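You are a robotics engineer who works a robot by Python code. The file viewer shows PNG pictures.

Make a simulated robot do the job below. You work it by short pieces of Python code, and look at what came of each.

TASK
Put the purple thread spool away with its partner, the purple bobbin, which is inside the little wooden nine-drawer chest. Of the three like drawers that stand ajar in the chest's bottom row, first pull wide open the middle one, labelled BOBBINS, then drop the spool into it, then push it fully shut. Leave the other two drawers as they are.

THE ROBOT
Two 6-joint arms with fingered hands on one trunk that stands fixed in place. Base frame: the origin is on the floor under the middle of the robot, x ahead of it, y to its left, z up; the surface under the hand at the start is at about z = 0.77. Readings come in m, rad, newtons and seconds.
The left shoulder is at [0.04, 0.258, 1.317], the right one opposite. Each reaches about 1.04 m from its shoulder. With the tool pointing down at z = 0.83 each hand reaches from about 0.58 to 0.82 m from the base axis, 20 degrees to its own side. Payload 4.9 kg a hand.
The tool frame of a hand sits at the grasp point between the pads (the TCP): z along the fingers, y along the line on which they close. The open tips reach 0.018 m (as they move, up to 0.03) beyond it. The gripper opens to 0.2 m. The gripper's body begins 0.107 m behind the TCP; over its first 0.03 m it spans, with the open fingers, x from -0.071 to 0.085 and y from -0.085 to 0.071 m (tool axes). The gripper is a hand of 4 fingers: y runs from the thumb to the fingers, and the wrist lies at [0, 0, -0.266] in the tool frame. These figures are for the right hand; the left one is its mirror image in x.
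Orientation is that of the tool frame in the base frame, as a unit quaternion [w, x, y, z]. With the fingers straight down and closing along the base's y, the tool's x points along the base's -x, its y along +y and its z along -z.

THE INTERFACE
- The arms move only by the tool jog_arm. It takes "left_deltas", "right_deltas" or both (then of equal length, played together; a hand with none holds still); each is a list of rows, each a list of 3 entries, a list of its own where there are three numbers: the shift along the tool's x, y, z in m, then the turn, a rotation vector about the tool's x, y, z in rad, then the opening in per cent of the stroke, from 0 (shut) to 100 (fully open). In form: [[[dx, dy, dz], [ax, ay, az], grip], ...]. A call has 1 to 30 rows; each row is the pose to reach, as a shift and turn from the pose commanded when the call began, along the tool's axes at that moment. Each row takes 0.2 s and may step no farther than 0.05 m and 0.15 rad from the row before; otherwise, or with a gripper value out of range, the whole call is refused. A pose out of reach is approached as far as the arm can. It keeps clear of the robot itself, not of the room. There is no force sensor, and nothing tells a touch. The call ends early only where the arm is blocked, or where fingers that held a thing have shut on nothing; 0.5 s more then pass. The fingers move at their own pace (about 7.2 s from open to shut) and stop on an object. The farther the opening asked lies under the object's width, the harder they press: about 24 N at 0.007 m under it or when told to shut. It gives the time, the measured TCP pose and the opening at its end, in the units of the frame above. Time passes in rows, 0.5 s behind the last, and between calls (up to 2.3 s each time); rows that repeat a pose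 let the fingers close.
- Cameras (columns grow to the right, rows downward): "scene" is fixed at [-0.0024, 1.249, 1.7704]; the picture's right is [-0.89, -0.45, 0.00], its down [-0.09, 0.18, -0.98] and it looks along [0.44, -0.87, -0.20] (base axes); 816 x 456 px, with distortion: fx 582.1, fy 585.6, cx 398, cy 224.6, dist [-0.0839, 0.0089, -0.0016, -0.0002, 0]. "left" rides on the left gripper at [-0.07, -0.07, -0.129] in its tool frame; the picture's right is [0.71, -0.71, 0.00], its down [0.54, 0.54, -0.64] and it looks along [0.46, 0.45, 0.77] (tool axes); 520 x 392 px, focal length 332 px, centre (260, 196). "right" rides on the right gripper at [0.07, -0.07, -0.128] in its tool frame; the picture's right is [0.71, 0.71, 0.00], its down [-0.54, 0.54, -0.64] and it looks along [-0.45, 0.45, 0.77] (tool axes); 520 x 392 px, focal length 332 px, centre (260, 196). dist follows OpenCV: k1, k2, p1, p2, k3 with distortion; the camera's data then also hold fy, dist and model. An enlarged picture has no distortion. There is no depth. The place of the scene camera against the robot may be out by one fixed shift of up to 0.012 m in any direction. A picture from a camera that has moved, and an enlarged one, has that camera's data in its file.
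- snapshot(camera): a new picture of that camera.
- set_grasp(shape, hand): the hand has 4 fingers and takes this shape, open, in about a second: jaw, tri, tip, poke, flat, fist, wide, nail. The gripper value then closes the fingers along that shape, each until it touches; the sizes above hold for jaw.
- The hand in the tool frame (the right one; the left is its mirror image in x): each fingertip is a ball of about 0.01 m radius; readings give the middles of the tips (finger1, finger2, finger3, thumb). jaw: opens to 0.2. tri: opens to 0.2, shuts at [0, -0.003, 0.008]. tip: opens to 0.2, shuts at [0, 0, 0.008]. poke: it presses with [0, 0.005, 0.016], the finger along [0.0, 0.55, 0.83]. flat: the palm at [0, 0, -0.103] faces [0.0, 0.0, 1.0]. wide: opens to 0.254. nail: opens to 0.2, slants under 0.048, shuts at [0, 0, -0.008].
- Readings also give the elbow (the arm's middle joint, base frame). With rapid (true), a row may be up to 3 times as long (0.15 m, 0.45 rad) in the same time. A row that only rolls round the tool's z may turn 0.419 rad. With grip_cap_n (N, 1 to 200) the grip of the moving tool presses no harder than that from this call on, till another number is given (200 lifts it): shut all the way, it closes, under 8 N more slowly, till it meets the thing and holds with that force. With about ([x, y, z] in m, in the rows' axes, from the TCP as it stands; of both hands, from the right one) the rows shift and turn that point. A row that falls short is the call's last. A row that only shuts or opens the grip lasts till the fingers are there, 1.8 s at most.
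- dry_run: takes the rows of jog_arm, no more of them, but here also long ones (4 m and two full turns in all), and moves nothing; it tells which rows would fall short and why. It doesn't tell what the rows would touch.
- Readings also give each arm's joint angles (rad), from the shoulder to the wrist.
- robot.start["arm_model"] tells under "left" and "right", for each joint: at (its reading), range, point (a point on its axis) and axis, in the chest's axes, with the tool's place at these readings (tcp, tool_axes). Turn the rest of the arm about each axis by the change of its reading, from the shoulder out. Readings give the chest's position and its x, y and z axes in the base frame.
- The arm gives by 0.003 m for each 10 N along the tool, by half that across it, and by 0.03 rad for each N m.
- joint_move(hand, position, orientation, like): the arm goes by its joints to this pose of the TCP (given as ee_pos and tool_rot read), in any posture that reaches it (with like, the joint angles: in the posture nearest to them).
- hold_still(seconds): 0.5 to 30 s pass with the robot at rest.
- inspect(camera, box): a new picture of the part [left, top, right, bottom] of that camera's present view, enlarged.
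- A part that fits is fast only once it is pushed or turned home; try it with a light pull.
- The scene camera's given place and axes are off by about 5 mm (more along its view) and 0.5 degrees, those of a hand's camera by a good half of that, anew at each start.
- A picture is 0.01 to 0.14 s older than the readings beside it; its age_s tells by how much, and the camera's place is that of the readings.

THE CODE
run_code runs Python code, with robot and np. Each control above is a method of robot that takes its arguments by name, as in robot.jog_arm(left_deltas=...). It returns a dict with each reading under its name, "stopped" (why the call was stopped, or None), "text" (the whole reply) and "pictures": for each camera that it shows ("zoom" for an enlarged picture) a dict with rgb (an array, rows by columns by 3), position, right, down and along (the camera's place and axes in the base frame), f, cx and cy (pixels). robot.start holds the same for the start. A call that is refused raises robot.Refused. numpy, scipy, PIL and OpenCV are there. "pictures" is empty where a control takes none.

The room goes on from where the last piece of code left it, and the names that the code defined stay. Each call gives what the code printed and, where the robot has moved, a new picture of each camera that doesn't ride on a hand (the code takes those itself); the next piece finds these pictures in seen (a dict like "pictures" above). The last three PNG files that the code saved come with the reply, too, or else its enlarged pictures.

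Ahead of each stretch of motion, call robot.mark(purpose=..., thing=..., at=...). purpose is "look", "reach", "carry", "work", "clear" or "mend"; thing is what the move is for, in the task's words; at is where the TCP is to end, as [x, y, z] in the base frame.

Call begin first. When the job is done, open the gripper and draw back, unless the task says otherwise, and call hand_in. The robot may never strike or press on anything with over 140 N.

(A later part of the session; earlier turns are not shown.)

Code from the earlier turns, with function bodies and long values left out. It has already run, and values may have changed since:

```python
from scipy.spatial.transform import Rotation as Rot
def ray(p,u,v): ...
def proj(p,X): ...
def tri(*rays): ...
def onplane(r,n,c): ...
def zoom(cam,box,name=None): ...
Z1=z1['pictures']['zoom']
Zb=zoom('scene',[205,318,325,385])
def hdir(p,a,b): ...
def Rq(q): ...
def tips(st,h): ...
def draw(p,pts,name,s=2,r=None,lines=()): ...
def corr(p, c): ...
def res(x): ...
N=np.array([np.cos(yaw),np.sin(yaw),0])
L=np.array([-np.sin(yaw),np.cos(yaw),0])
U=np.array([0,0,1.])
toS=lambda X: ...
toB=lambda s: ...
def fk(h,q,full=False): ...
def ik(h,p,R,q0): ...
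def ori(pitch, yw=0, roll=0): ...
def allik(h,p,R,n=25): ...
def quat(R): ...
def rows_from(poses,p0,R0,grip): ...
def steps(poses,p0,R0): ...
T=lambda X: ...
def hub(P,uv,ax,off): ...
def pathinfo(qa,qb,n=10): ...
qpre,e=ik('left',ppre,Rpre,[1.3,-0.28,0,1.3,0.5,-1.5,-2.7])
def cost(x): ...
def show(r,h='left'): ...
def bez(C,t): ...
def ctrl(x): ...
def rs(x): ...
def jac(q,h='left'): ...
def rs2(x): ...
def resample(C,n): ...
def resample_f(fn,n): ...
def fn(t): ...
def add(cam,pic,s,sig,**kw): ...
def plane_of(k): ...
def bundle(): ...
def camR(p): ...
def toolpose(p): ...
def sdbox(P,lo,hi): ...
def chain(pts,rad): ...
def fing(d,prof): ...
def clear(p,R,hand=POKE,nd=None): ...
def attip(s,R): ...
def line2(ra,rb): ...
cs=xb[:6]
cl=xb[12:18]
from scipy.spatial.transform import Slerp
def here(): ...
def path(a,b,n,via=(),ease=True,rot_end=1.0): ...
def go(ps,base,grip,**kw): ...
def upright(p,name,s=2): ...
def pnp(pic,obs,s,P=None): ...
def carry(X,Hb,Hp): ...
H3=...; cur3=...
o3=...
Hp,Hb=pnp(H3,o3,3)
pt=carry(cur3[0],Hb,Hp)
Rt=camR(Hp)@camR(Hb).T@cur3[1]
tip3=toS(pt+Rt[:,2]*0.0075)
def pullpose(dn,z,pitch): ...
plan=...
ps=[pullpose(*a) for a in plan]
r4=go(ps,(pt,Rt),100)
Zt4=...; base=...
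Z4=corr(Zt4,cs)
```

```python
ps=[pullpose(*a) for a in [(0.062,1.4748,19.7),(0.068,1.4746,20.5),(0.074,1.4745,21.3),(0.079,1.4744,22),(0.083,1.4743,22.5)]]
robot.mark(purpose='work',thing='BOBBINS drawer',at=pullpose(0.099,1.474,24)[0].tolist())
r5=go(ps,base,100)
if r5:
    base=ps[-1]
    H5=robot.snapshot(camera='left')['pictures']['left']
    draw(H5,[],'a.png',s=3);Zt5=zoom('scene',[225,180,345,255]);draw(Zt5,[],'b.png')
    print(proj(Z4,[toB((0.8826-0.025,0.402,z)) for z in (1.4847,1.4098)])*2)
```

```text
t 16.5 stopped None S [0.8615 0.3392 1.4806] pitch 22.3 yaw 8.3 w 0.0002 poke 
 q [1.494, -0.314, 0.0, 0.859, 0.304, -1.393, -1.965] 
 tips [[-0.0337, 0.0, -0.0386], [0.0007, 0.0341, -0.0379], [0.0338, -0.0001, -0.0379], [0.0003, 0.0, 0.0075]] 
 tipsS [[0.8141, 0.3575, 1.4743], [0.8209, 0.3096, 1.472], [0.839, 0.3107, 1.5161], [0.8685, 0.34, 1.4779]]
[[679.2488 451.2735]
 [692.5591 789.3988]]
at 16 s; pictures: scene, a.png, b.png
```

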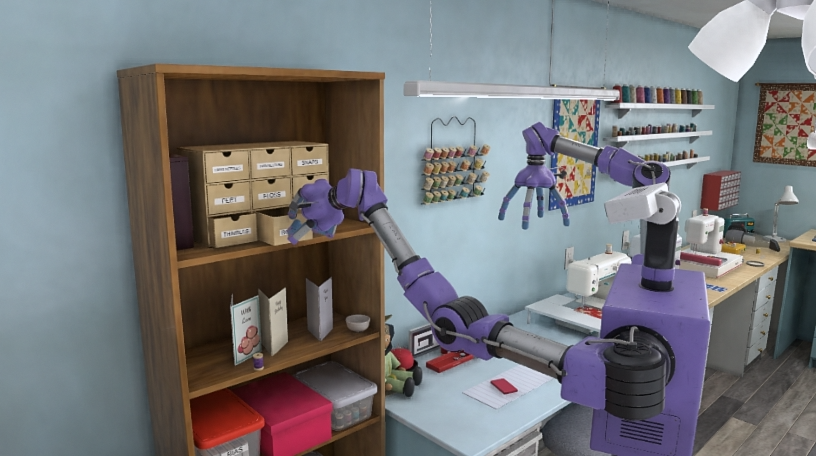

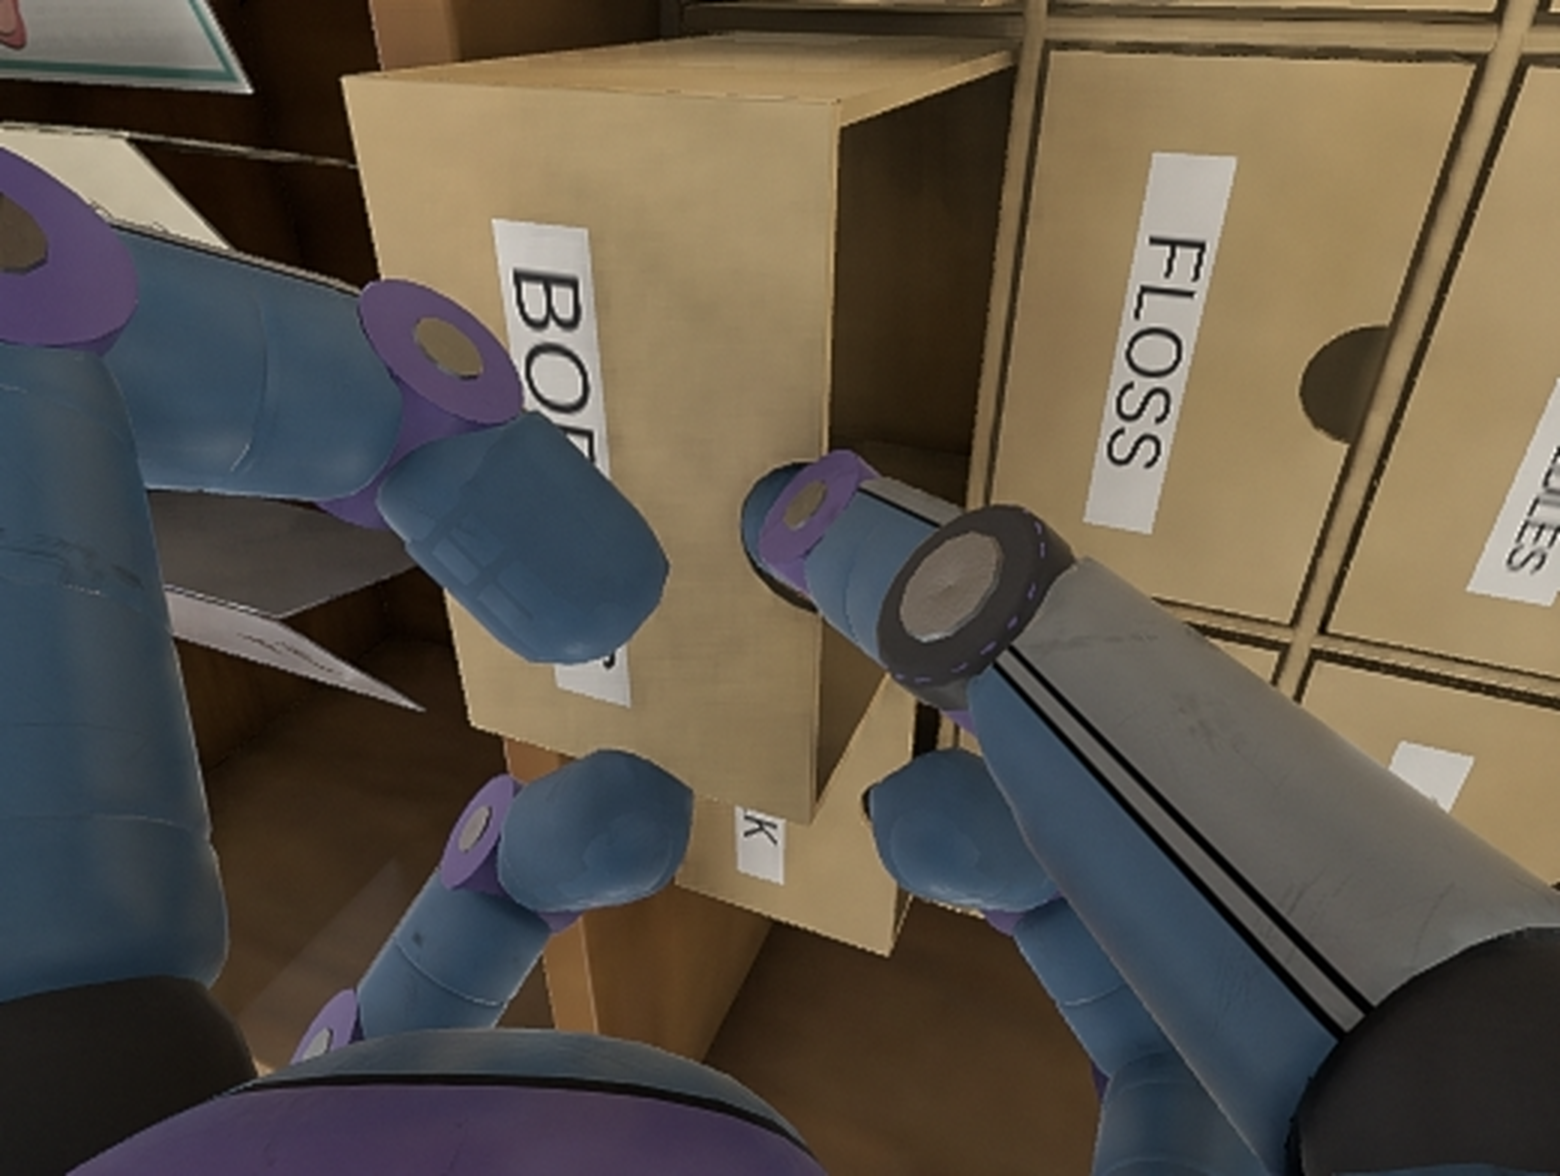

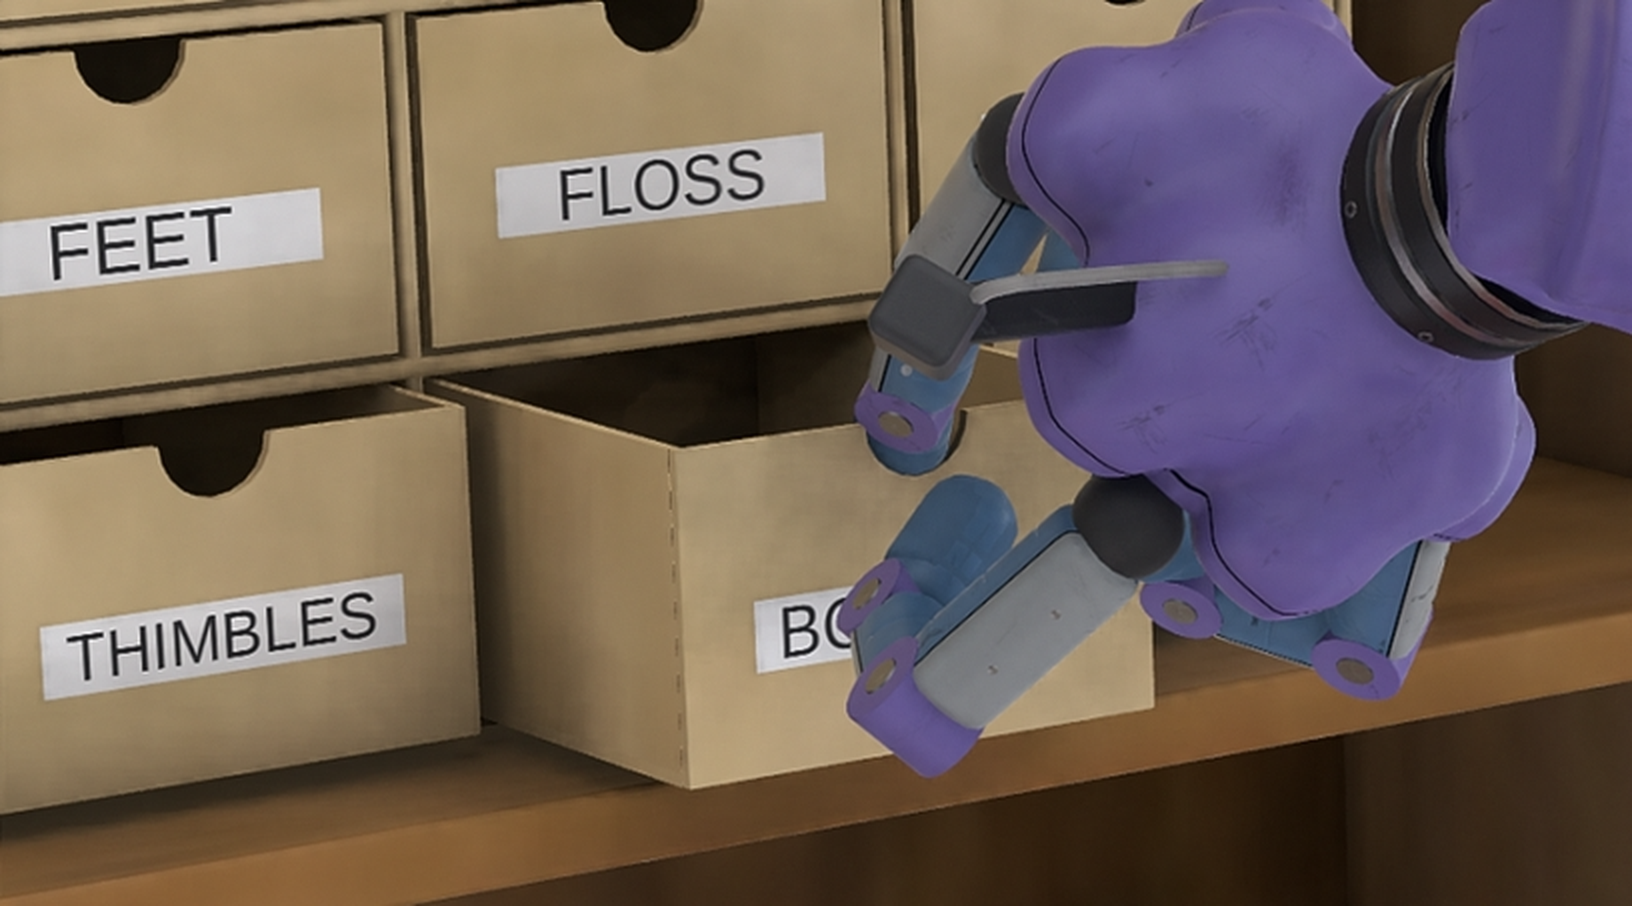

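```python
ps=[pullpose(*a) for a in [(0.087,1.4743,23),(0.091,1.4743,23.5),(0.095,1.4743,24),(0.0985,1.4743,24.4),(0.1015,1.4743,24.8)]]
robot.mark(purpose='work',thing='BOBBINS drawer',at=ps[-1][0].tolist())
r6=go(ps,base,100)
if r6:
    base=ps[-1]
    H6=robot.snapshot(camera='left')['pictures']['left']
    draw(H6,[],'a.png',s=3);Zt6=zoom('scene',[225,180,345,255]);draw(Zt6,[],'b.png')
    print(proj(Z4,[toB((0.8826-0.0435,0.402,z)) for z in (1.4847,1.4098)])*2)
B=corr(Zb,cs)
e1=[toS(onplane(ray(B,u/2,v/2),N,0.889)) for u,v in [(150,900),(1632,414),(390,903),(1632,487)]];print(e1)
for zl in (1.058,1.060):
    sp=toS(onplane(ray(B,736/2,672/2),U,zl));print('spool',sp,toS(onplane(ray(B,727/2,495/2),N,sp[0])),136/2/B['f']*((toB(sp)-B['position'])@B['along']))
for uv in [(420,638),(777,447),(918,510),(1129,316),(1560,306)]: print('card',toS(onplane(ray(B,uv[0]/2,uv[1]/2),U,1.058)))
```

```text
t 17.9 stopped None S [0.844  0.3397 1.4811] pitch 24.7 yaw 8.5 w 0.0002 poke 
 q [1.482, -0.314, 0.0, 0.927, 0.349, -1.515, -1.934] 
 tips [[-0.0337, 0.0, -0.0386], [0.0007, 0.0341, -0.0379], [0.0338, -0.0001, -0.0379], [0.0003, 0.0, 0.0075]] 
 tipsS [[0.7964, 0.358, 1.4769], [0.8031, 0.3101, 1.4743], [0.823, 0.3111, 1.5174], [0.8509, 0.3405, 1.4781]]
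[[724.1882 463.8332]
 [737.1633 804.8245]]
[array([0.889 , 0.5794, 1.0586]), array([0.889 , 0.2245, 1.0565]), array([0.889 , 0.5296, 1.0408]), array([0.889 , 0.2249, 1.0388])]
spool [0.9037 0.443  1.058 ] [0.9037 0.4432 1.0979] 0.028552073926247465
spool [0.8999 0.445  1.06  ] [0.8999 0.4452 1.0997] 0.02847246377447148
card [0.9626 0.4848 1.058 ]
card [0.9989 0.3799 1.058 ]
card [0.9487 0.3735 1.058 ]
card [1.0098 0.2818 1.058 ]
card [0.9478 0.2033 1.058 ]
at 18 s; pictures: scene, a.png, b.png
```

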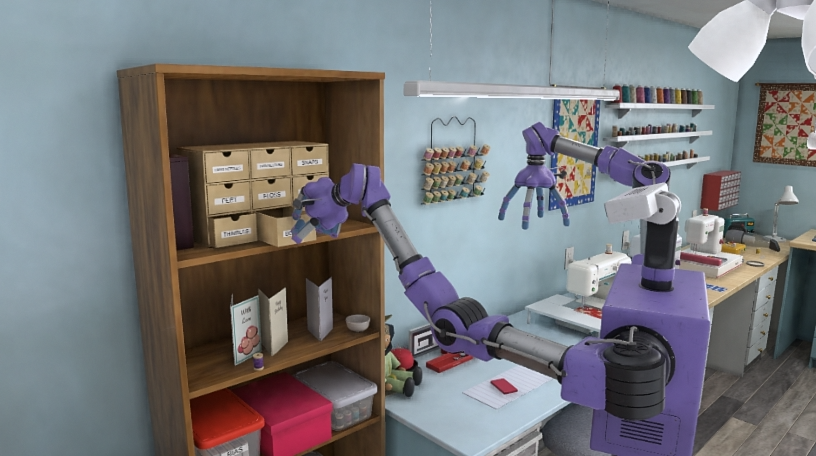

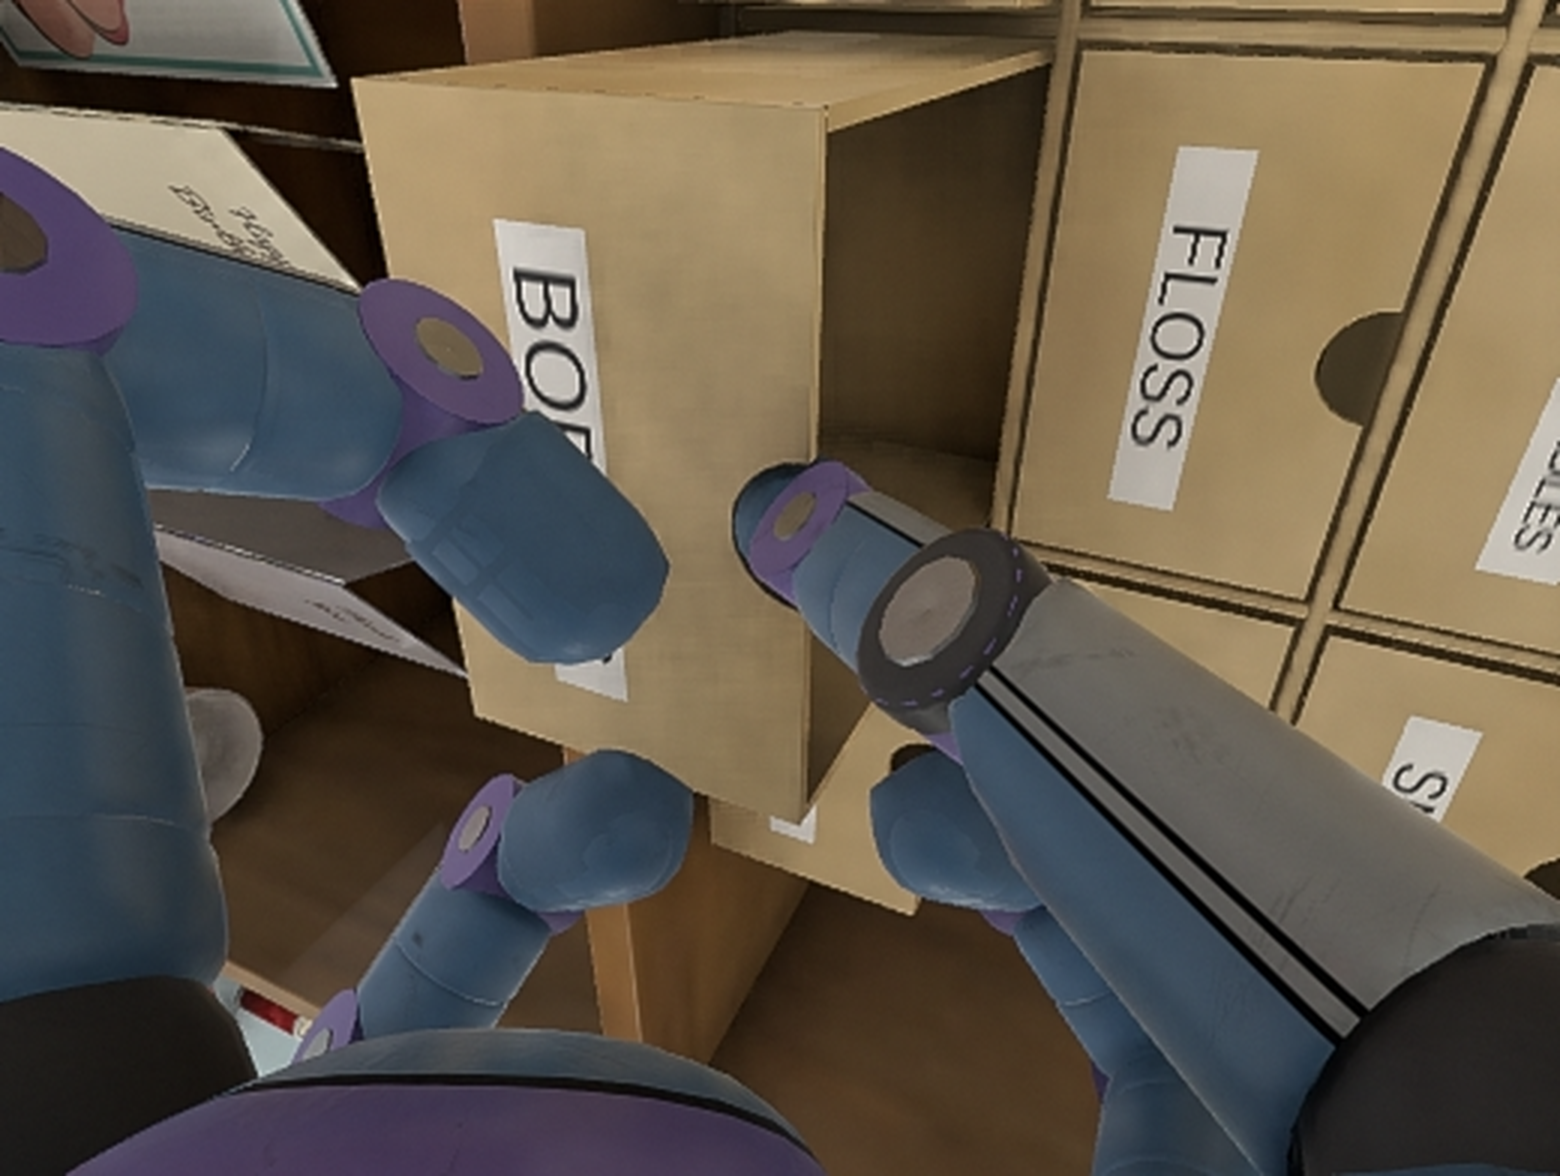

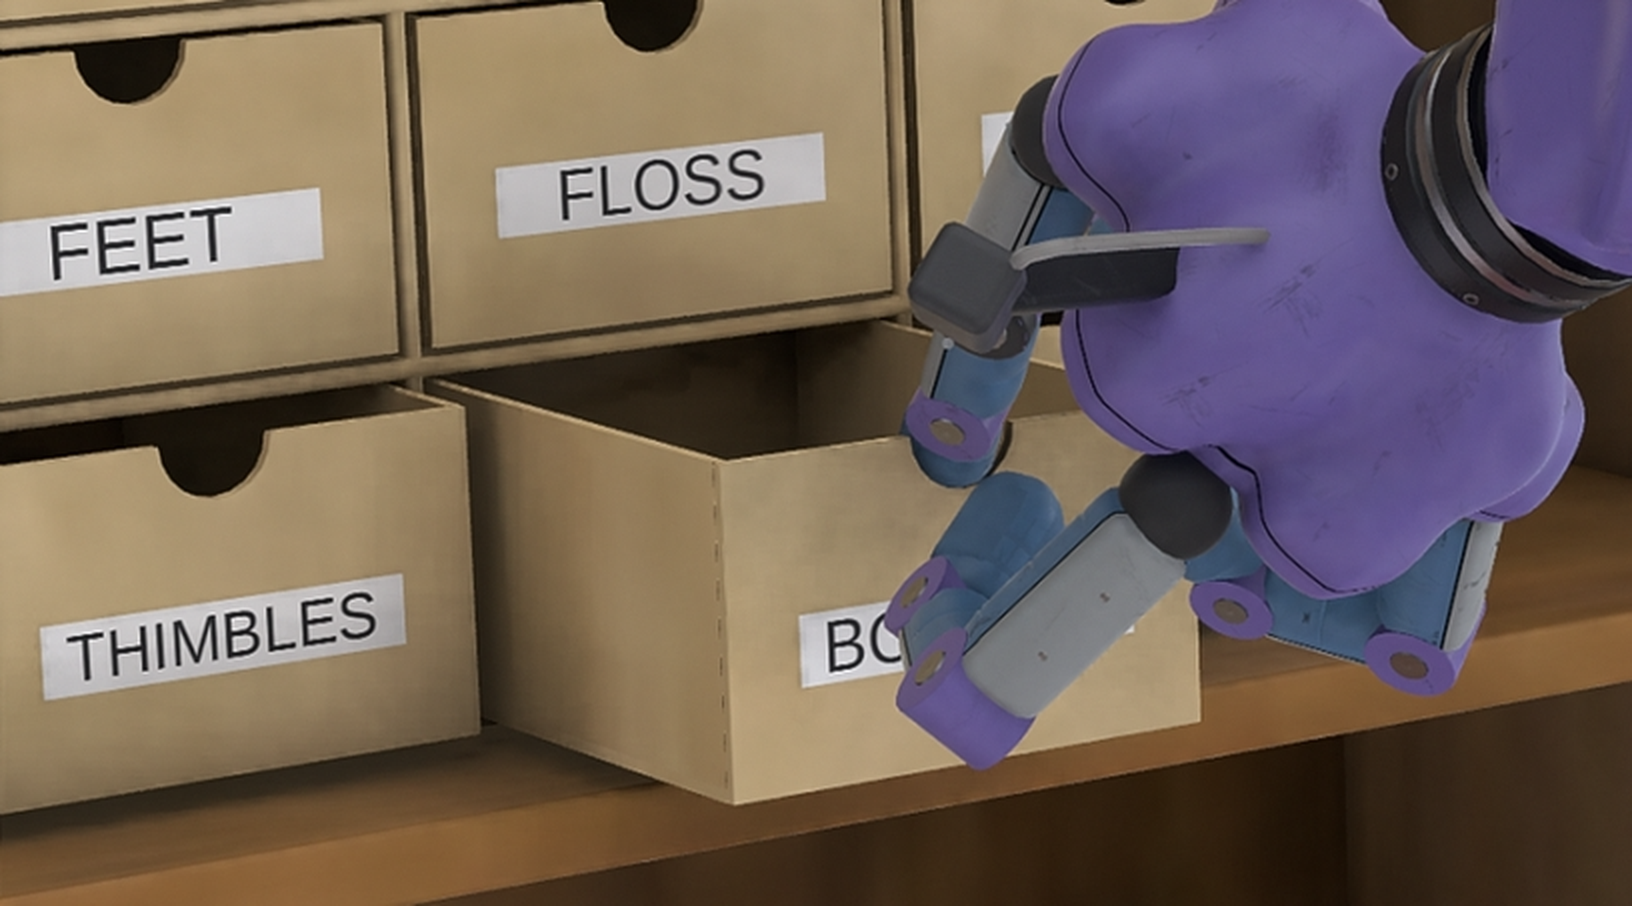

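```python
Ra=base[1];Rb=ori(23,7,-62)
sl=Slerp([0,1],Rot.from_matrix([Ra,Rb]))
way=[((0.8492,0.3408,1.480),0),((0.848,0.3408,1.490),0),((0.843,0.341,1.500),0),((0.831,0.342,1.506),0.05),((0.813,0.345,1.507),0.2),((0.793,0.352,1.502),0.4),((0.774,0.362,1.491),0.62),((0.759,0.373,1.475),0.83),((0.750,0.383,1.458),1)]
ps=[attip(w,sl(t).as_matrix()) for w,t in way]
for p in ps: print({k:min(v) for k,v in clear(*p,nd=0.8395).items()})
robot.mark(purpose='clear',thing='BOBBINS drawer',at=ps[-1][0].tolist())
r7=go(ps,base,100)
if r7:
    base=ps[-1]
    robot.mark(purpose='reach',thing='purple thread spool',at=toB((0.896,0.443,1.085)).tolist())
    r8=robot.set_grasp(shape='tip',hand='left');show(r8)
    H8=robot.snapshot(camera='left')['pictures']['left']
    draw(corr(H8,cl),[toB((0.9037,0.443,1.058)),toB((0.9037,0.443,1.098))],'a.png',s=3);Zt8=zoom('scene',[225,180,345,255]);draw(Zt8,[],'b.png')
```

```text
{'th': -1.1, 'f1': 33.4, 'f2': 26.6, 'f3': 28.2}
{'th': 2.7, 'f1': 34.7, 'f2': 27.8, 'f3': 37.7}
{'th': 8.4, 'f1': 41.3, 'f2': 32.8, 'f3': 48.9}
{'th': 15.4, 'f1': 54.4, 'f2': 44.5, 'f3': 60.1}
{'th': 25.0, 'f1': 72.0, 'f2': 61.5, 'f3': 72.3}
{'th': 38.7, 'f1': 90.9, 'f2': 80.1, 'f3': 83.5}
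{'th': 54.8, 'f1': 109.4, 'f2': 97.6, 'f3': 91.1}
{'th': 69.5, 'f1': 124.6, 'f2': 111.1, 'f3': 96.1}
{'th': 78.5, 'f1': 133.7, 'f2': 119.0, 'f3': 97.4}
t 20.4 stopped None S [0.7437 0.3832 1.4685] pitch 23.3 yaw 6.6 w 0.0002 poke 
 q [1.239, -0.246, 0.0, 1.438, 0.578, -1.843, -1.566] 
 tips [[-0.0337, 0.0, -0.0386], [0.0007, 0.0341, -0.0379], [0.0338, -0.0001, -0.0379], [0.0003, 0.0, 0.0075]] 
 tipsS [[0.695, 0.3936, 1.4565], [0.7065, 0.3483, 1.4692], [0.7226, 0.3647, 1.5108], [0.7506, 0.3838, 1.4658]]
t 21.3 stopped None S [0.7438 0.383  1.4686] pitch 23.3 yaw 6.6 w 0.1931 tip 
 q [1.241, -0.246, 0.0, 1.436, 0.578, -1.843, -1.566] 
 tips [[-0.1418, 0.0002, -0.0093], [-0.0001, 0.1072, 0.0079], [0.1402, 0.0001, -0.0079], [-0.0002, -0.1048, 0.0092]] 
 tipsS [[0.6786, 0.443, 1.3575], [0.7419, 0.2879, 1.4187], [0.7927, 0.3216, 1.585], [0.761, 0.478, 1.5105]]
at 21 s; pictures: scene, a.png, b.png
```

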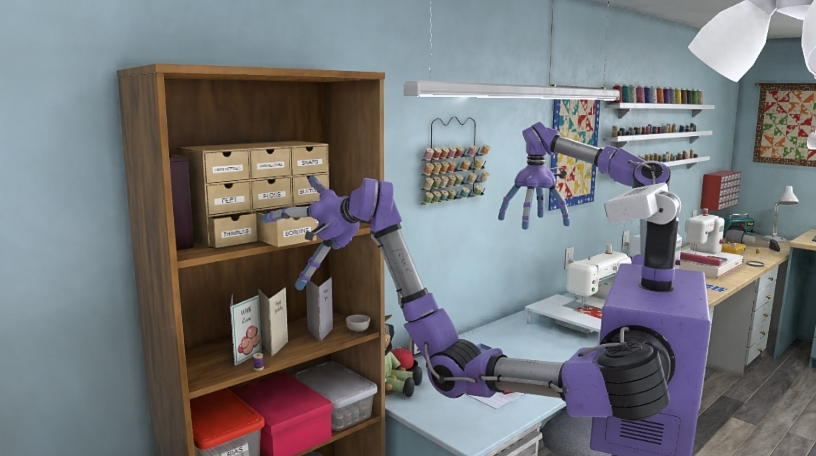

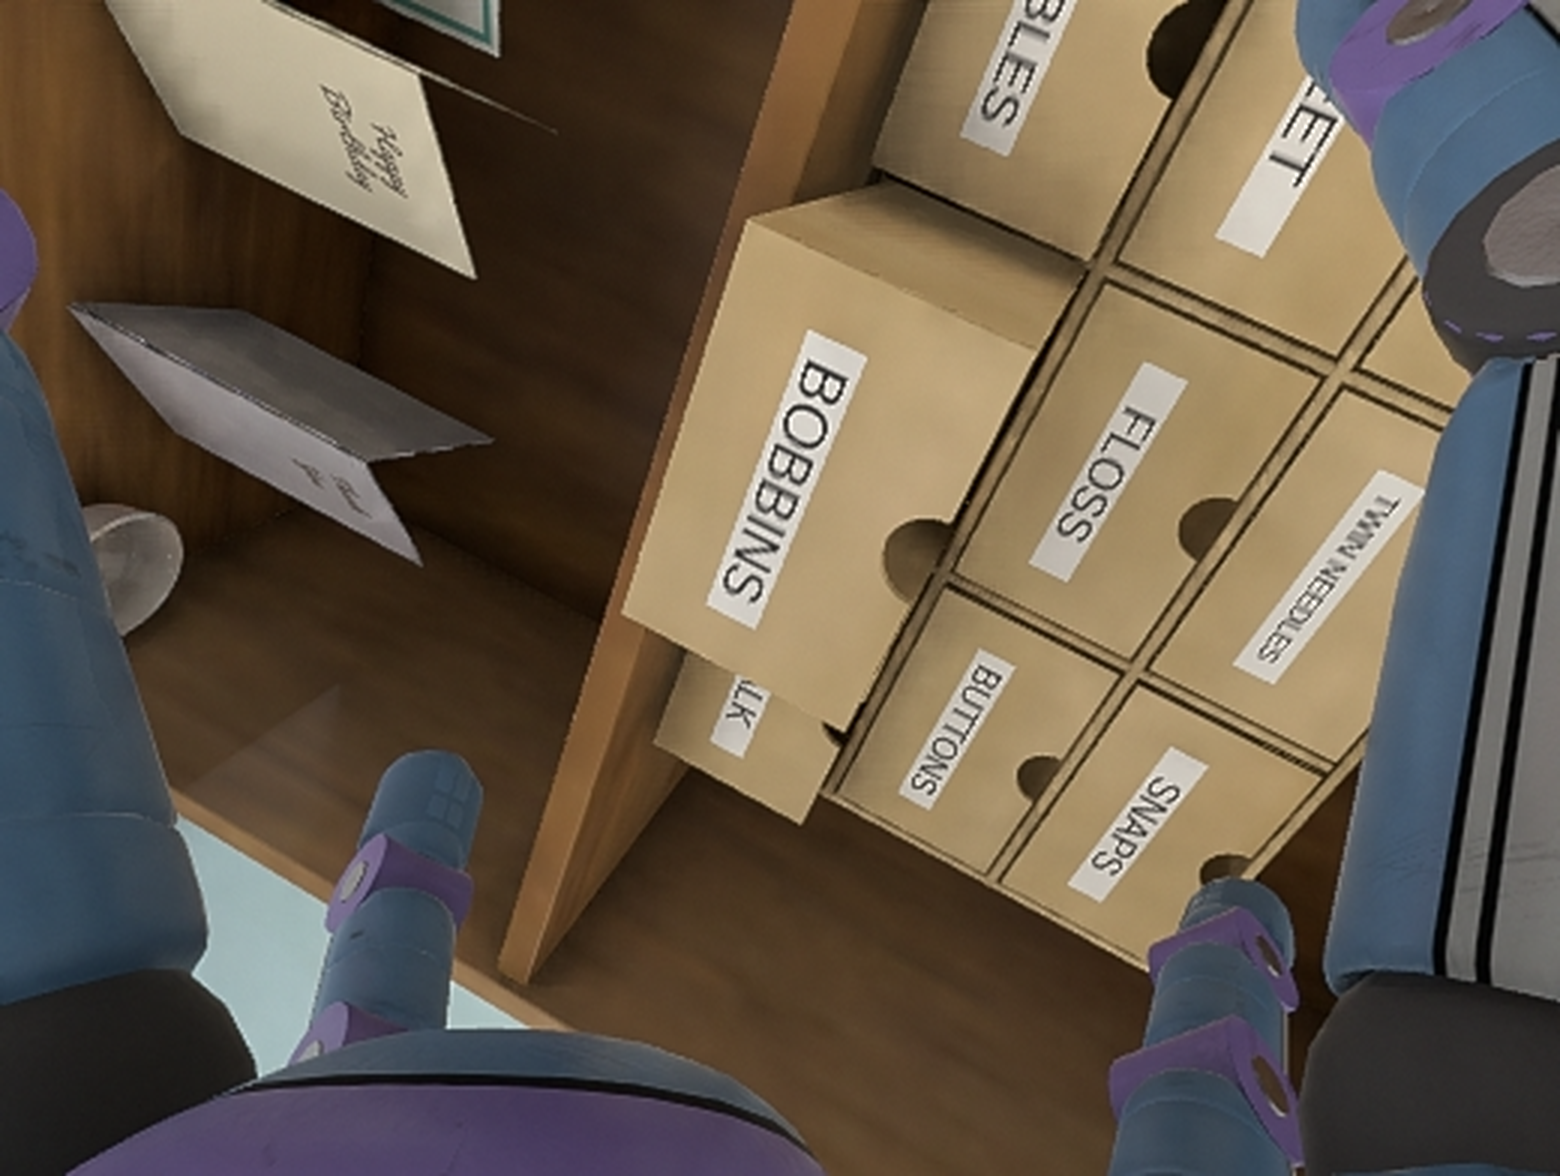

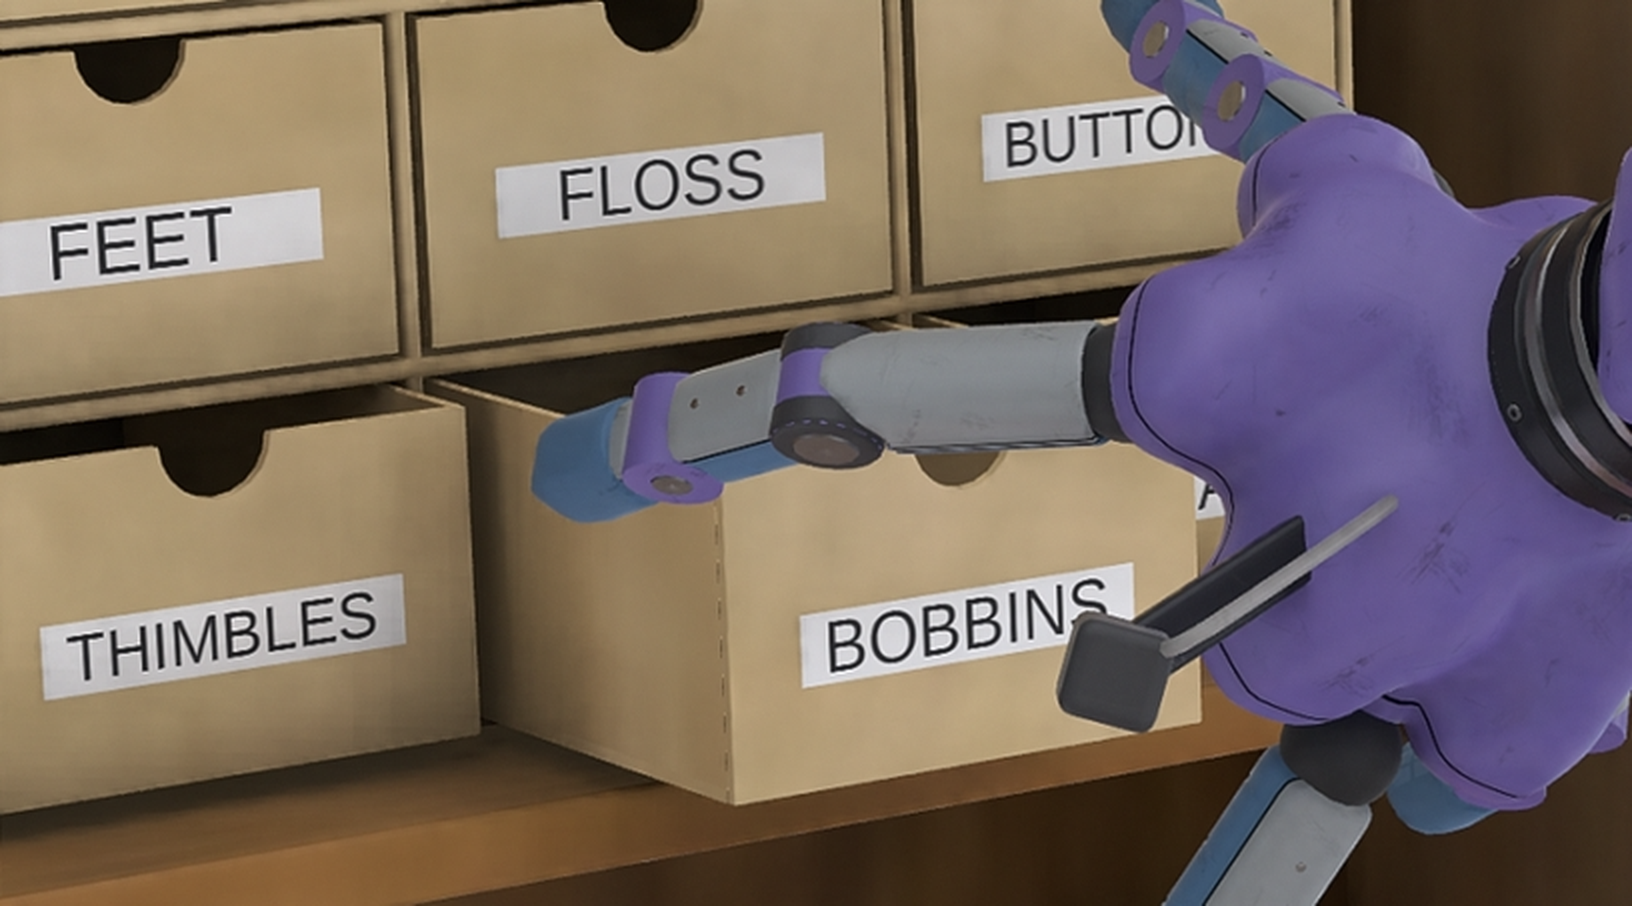

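```python
cur=toolpose(H8)
Rs=ori(21,6,-90);SP=np.array([0.9037,0.443,1.082])
tgt=(toB(SP)-Rs[:,2]*0.075,Rs)
ps=path(cur,tgt,21,via=[toB((0.735,0.425,1.33)),toB((0.75,0.432,1.16))],rot_end=0.7)
spread=[(0.056,-0.108),(0.10,-0.063),(0.128,-0.033),(0.146,-0.014)]
def TIP(w):
    y=w/2+0.01;pr=[(0.056,-0.108),(0.056+(y-0.056)*0.5+0.012,-0.052),(y+0.006,-0.016),(y,0.008)]
    return dict(th=fing((0,-1),pr),f1=fing((-1,0),spread),f2=fing((0,1),pr),f3=fing((1,0),spread))
print([min(min(v) for v in clear(*p,hand=TIP(0.2-0.0055*i),nd=0.8395).values()) for i,p in enumerate(ps)])
robot.mark(purpose='reach',thing='purple thread spool',at=(toB(SP)-Rs[:,2]*0.008).tolist())
r9=go(ps,cur,30)
```

```text
[86.5, 86.9, 75.9, 63.2, 51.1, 42.8, 40.5, 39.1, 36.9, 34.0, 38.3, 51.2, 67.7, 84.6, 91.5, 98.5, 105.4, 111.6, 116.9, 121.3, 124.7]
t 26.1 stopped None S [0.8344 0.4374 1.1061] pitch 21.2 yaw 6.3 w 0.0607 tip 
 q [0.773, -0.171, 0.0, 1.201, 0.377, -0.935, -1.585] 
 tips [[-0.1448, 0.0005, -0.0126], [-0.0004, 0.0395, 0.0078], [0.1443, -0.0005, -0.0111], [-0.0003, -0.0404, 0.0078]] 
 tipsS [[0.7706, 0.4303, 0.9757], [0.8458, 0.3989, 1.1028], [0.876, 0.442, 1.2446], [0.8371, 0.4783, 1.1031]]
at 26 s; pictures: scene
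```

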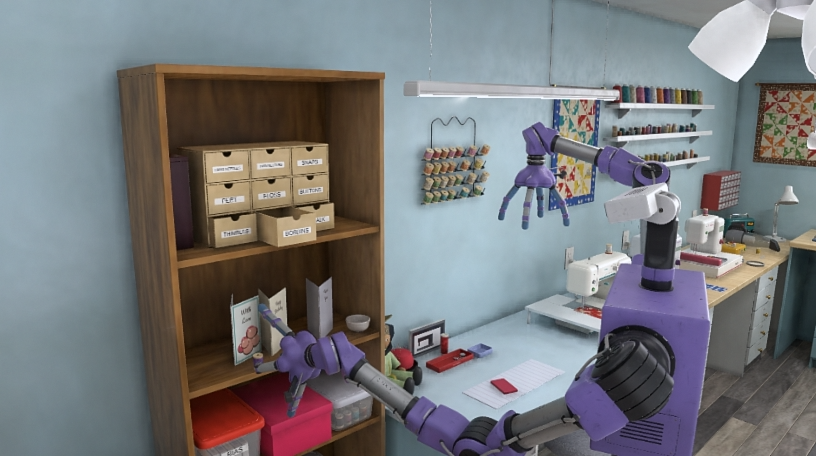

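```python
H9=robot.snapshot(camera='left')['pictures']['left'];cur9=toolpose(H9);print(toS(cur9[0]),toS(tgt[0]))
def circ(c,r_): return [toB((c[0]+r_*np.cos(a),c[1]+r_*np.sin(a),c[2])) for a in np.linspace(0,2*np.pi,33)]
ln=[circ((0.9037,0.443,z),0.0143) for z in (1.058,1.098)]
draw(corr(H9,cl),[],'a.png',s=2,lines=ln)
u,v=proj(H9,toB((0.9037,0.443,1.078)))[0]
HZ9=zoom('left',[int(u-60),int(v-45),int(u+60),int(v+45)]);draw(corr(HZ9,cl),[],'b.png',s=2,lines=ln)
Zt9=zoom('scene',[220,310,380,410]);draw(corr(Zt9,cs),cur9[0]+np.array(r9['left_fingertips'])@cur9[1].T,'c.png',r=0.01)
```

```text
[0.8326 0.4353 1.1072] [0.8341 0.4357 1.1089]
at 26 s; pictures: a.png, b.png, c.png
```

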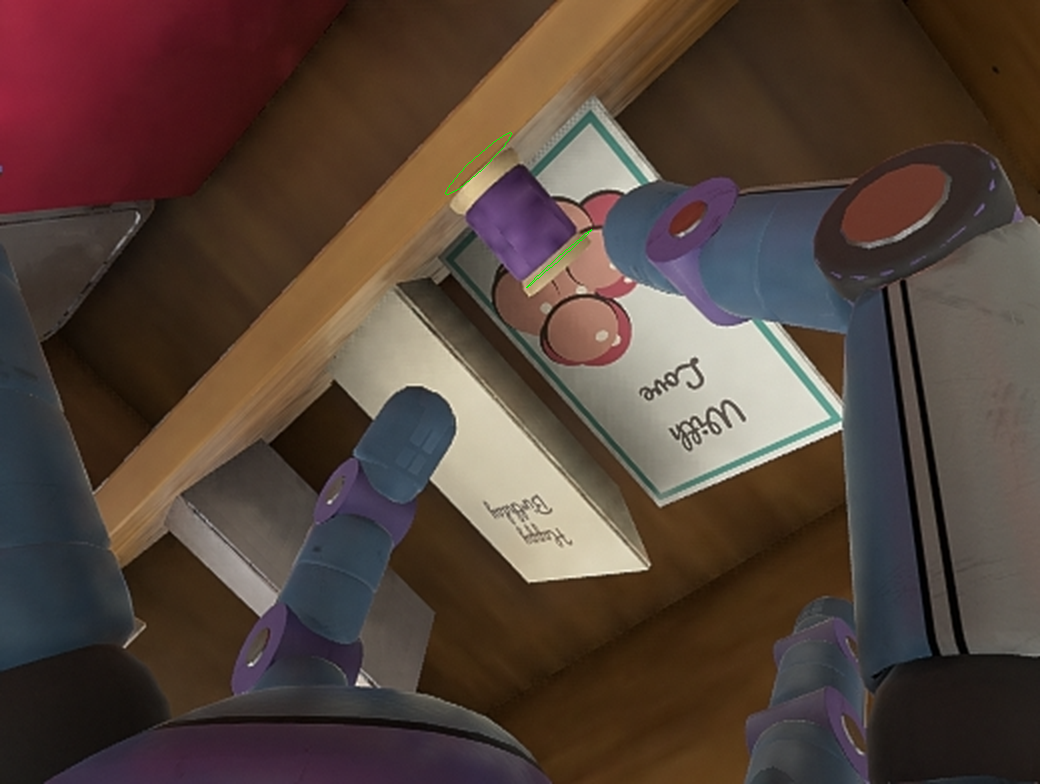

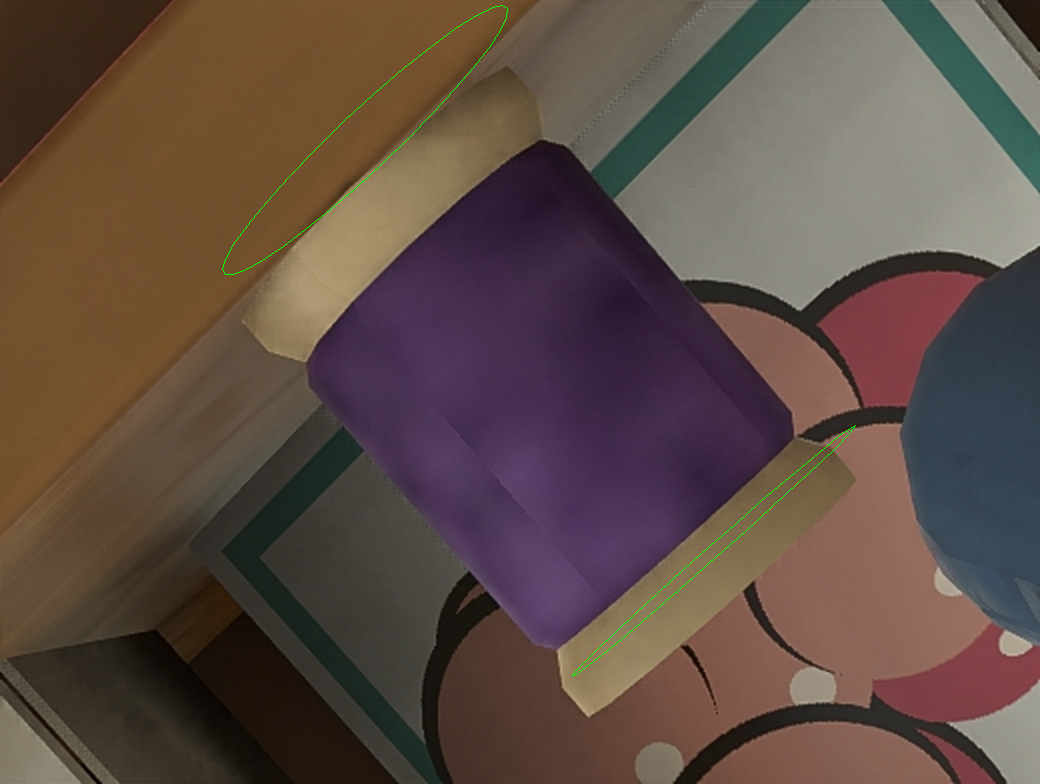

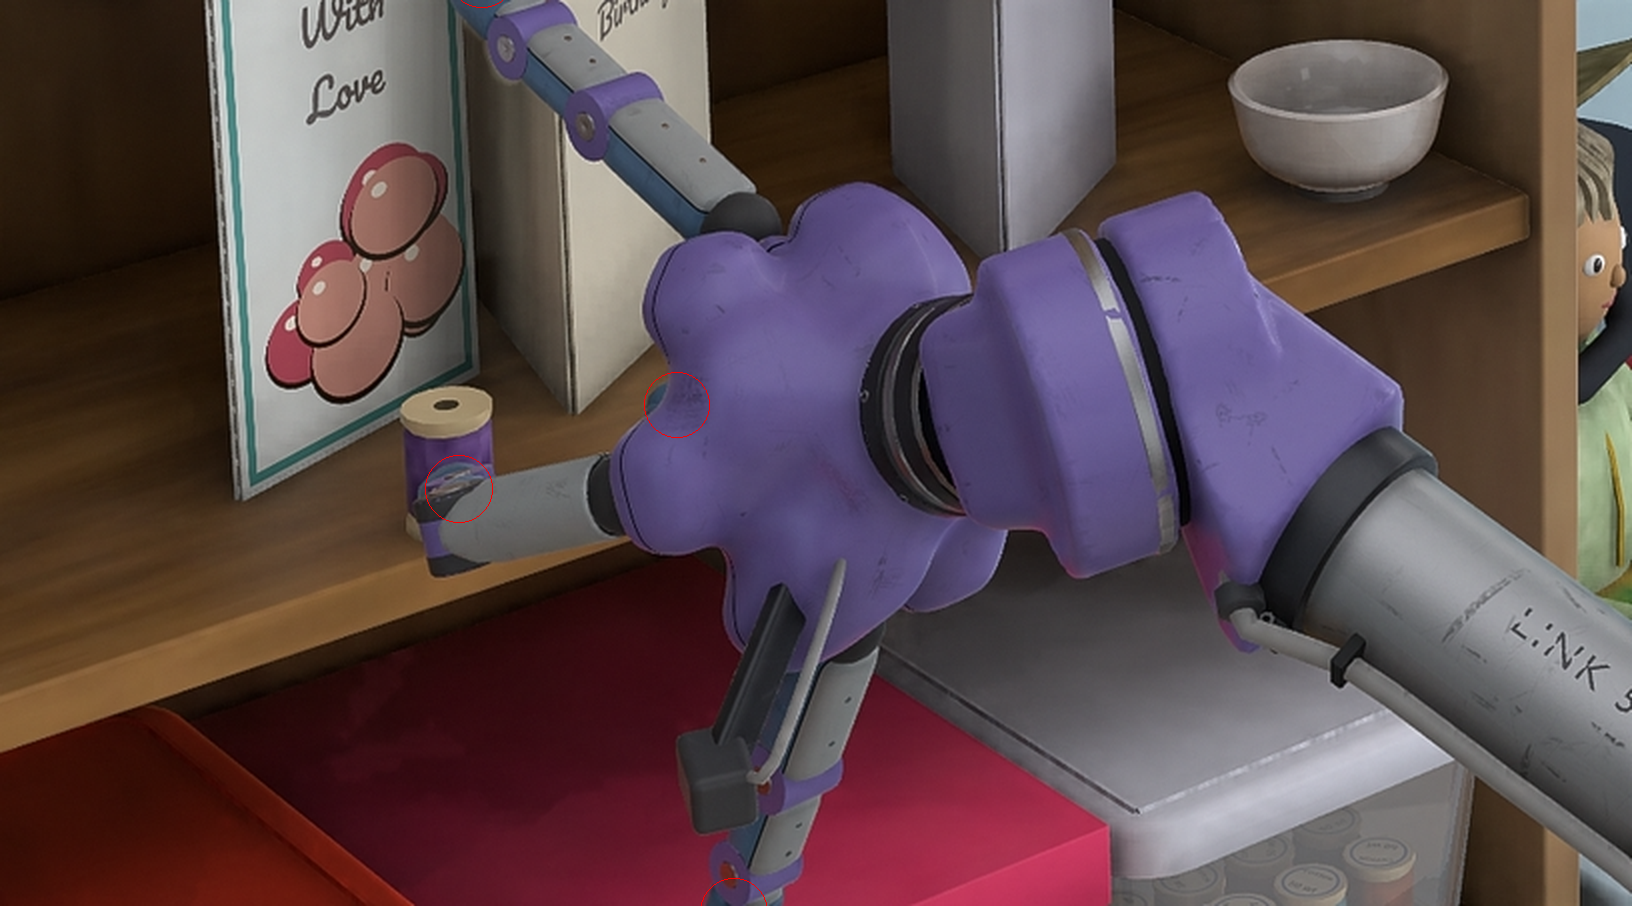

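```python
h=corr(HZ9,cl);hh=corr(H9,cl)
for a,b in [((722.5,598.5),(727,495)),((376,194),(736,673))]:
    X,e=tri(ray(h,a[0]/2,a[1]/2),ray(B,b[0]/2,b[1]/2));print(toS(X),e)
for a,b in [((594,98),(424,636)),((441,260),(777,447)),((398,286),(918,510))]:
    X,e=tri(ray(hh,a[0]/2,a[1]/2),ray(B,b[0]/2,b[1]/2));print('card',toS(X),e)
# by size
d1=ray(h,856/2,481/2);d2=ray(h,589/2,716/2);ang=np.arccos(d1[1]@d2[1]);dm=d1[1]+d2[1];dm/=np.linalg.norm(dm)
print('by size',toS(d1[0]+dm*0.0142/np.sin(ang/2)))
d3=ray(h,376/2,194/2);s_=lambda d:d[2]/np.hypot(d[0],d[1]);hd=0.0398/(s_(dm)-s_(d3[1]));print('by height',toS(d1[0]+dm*hd/np.hypot(dm[0],dm[1])))
print('box',[toS(onplane(ray(corr(Zt9,cs),1109/2,826/2),N,n_)) for n_ in (0.82,0.85,0.88)])
X,e=tri(ray(hh,192/2,194/2),ray(B,1090/2,715/2));print('box back corner',toS(X),e)
tp9=cur9[0]+np.array(r9['left_fingertips'])@cur9[1].T
draw(hh,tp9,'a.png',r=0.01);print(proj(corr(Zt9,cs),hh['position'])*2)
```

```text
[0.9002 0.4434 1.1002] [np.float64(0.0016365942998046005), np.float64(0.0016365942998045834)]
[0.9004 0.4433 1.0605] [np.float64(0.001796884860885908), np.float64(0.0017968848608856333)]
card [0.9604 0.4836 1.061 ] [np.float64(0.0021889479422871638), np.float64(0.0021889479422871586)]
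card [0.9877 0.3843 1.064 ] [np.float64(0.0016098614928401135), np.float64(0.0016098614928402974)]
card [0.936  0.38   1.0646] [np.float64(0.0005645213612169562), np.float64(0.0005645213612165897)]
by size [0.9142 0.4389 1.1017]
by height [0.9025 0.4414 1.1012]
box [array([0.82  , 0.255 , 0.9204]), array([0.85  , 0.2337, 0.9002]), array([0.88  , 0.2124, 0.8801])]
box back corner [1.1167 0.2327 0.9026] [np.float64(0.00030543873348674736), np.float64(0.0003054387334864655)]
[[702.2259 730.9852]]
at 26 s; pictures: a.png
```

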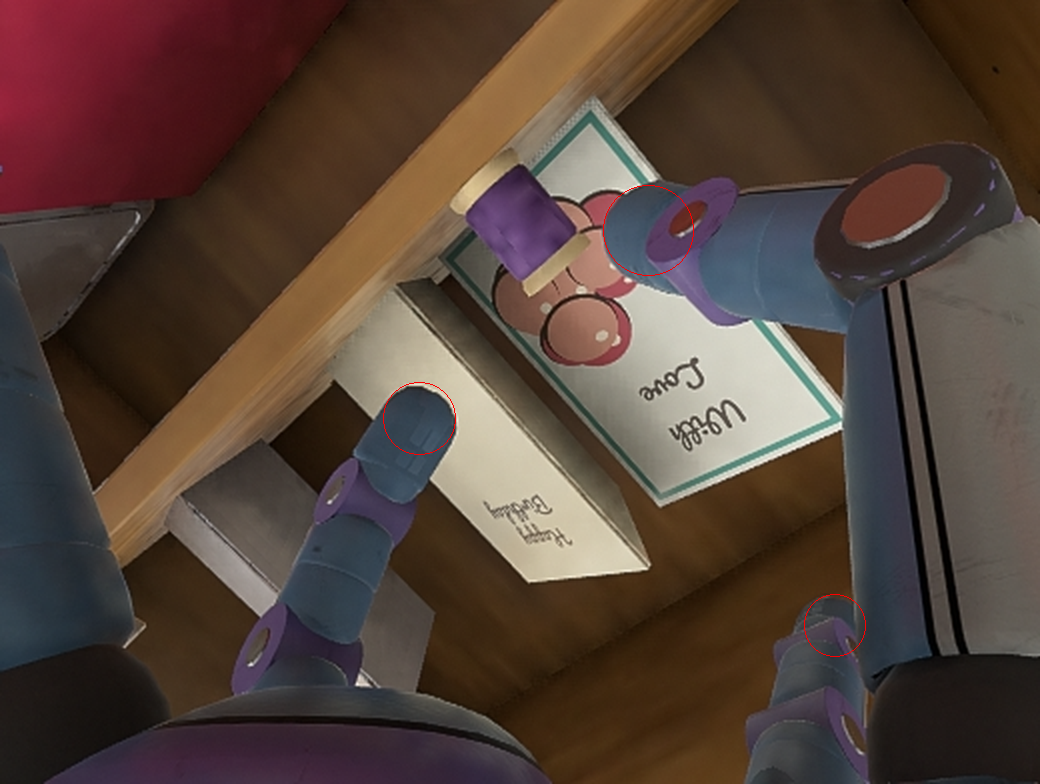

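```python
SP=np.array([0.9025,0.442,1.0835]);Rg=cur9[1]
tgt=(toB(SP)-Rg[:,2]*0.0075,Rg)
ps=path(cur9,tgt,7)
robot.mark(purpose='reach',thing='purple thread spool',at=tgt[0].tolist())
r10=go(ps,cur9,23)
if r10:
    base=tgt
    H10=robot.snapshot(camera='left')['pictures']['left'];cur10=toolpose(H10);print(toS(cur10[0]),toS(tgt[0]))
    tp10=cur10[0]+np.array(r10['left_fingertips'])@cur10[1].T;m=toS((tp10[1]+tp10[3])/2);print(m)
    ln=[circ((m[0],m[1],m[2]+dz),0.014) for dz in (-0.023,0.017)]
    HZ10=zoom('left',[170,110,350,245]);draw(corr(HZ10,cl),tp10,'a.png',s=2,lines=ln,r=0.01)
    Zt10=zoom('scene',[215,330,325,392]);draw(corr(Zt10,cs),tp10,'b.png',r=0.01,lines=ln)
```

```text
t 27.8 stopped None S [0.8949 0.4425 1.0873] pitch 21.2 yaw 6.3 w 0.0463 tip 
 q [0.976, -0.166, 0.0, 0.789, 0.335, -0.682, -1.665] 
 tips [[-0.1461, 0.0001, -0.0127], [-0.0008, 0.0338, 0.0083], [0.1452, -0.0002, -0.0132], [-0.0001, -0.0338, 0.0082]] 
 tipsS [[0.8307, 0.4358, 0.9556], [0.906, 0.4098, 1.0834], [0.9349, 0.4466, 1.2275], [0.8988, 0.477, 1.0844]]
[0.8951 0.4411 1.0877] [0.8956 0.4413 1.0862]
[0.9026 0.4419 1.0843]
at 28 s; pictures: scene, a.png, b.png
```

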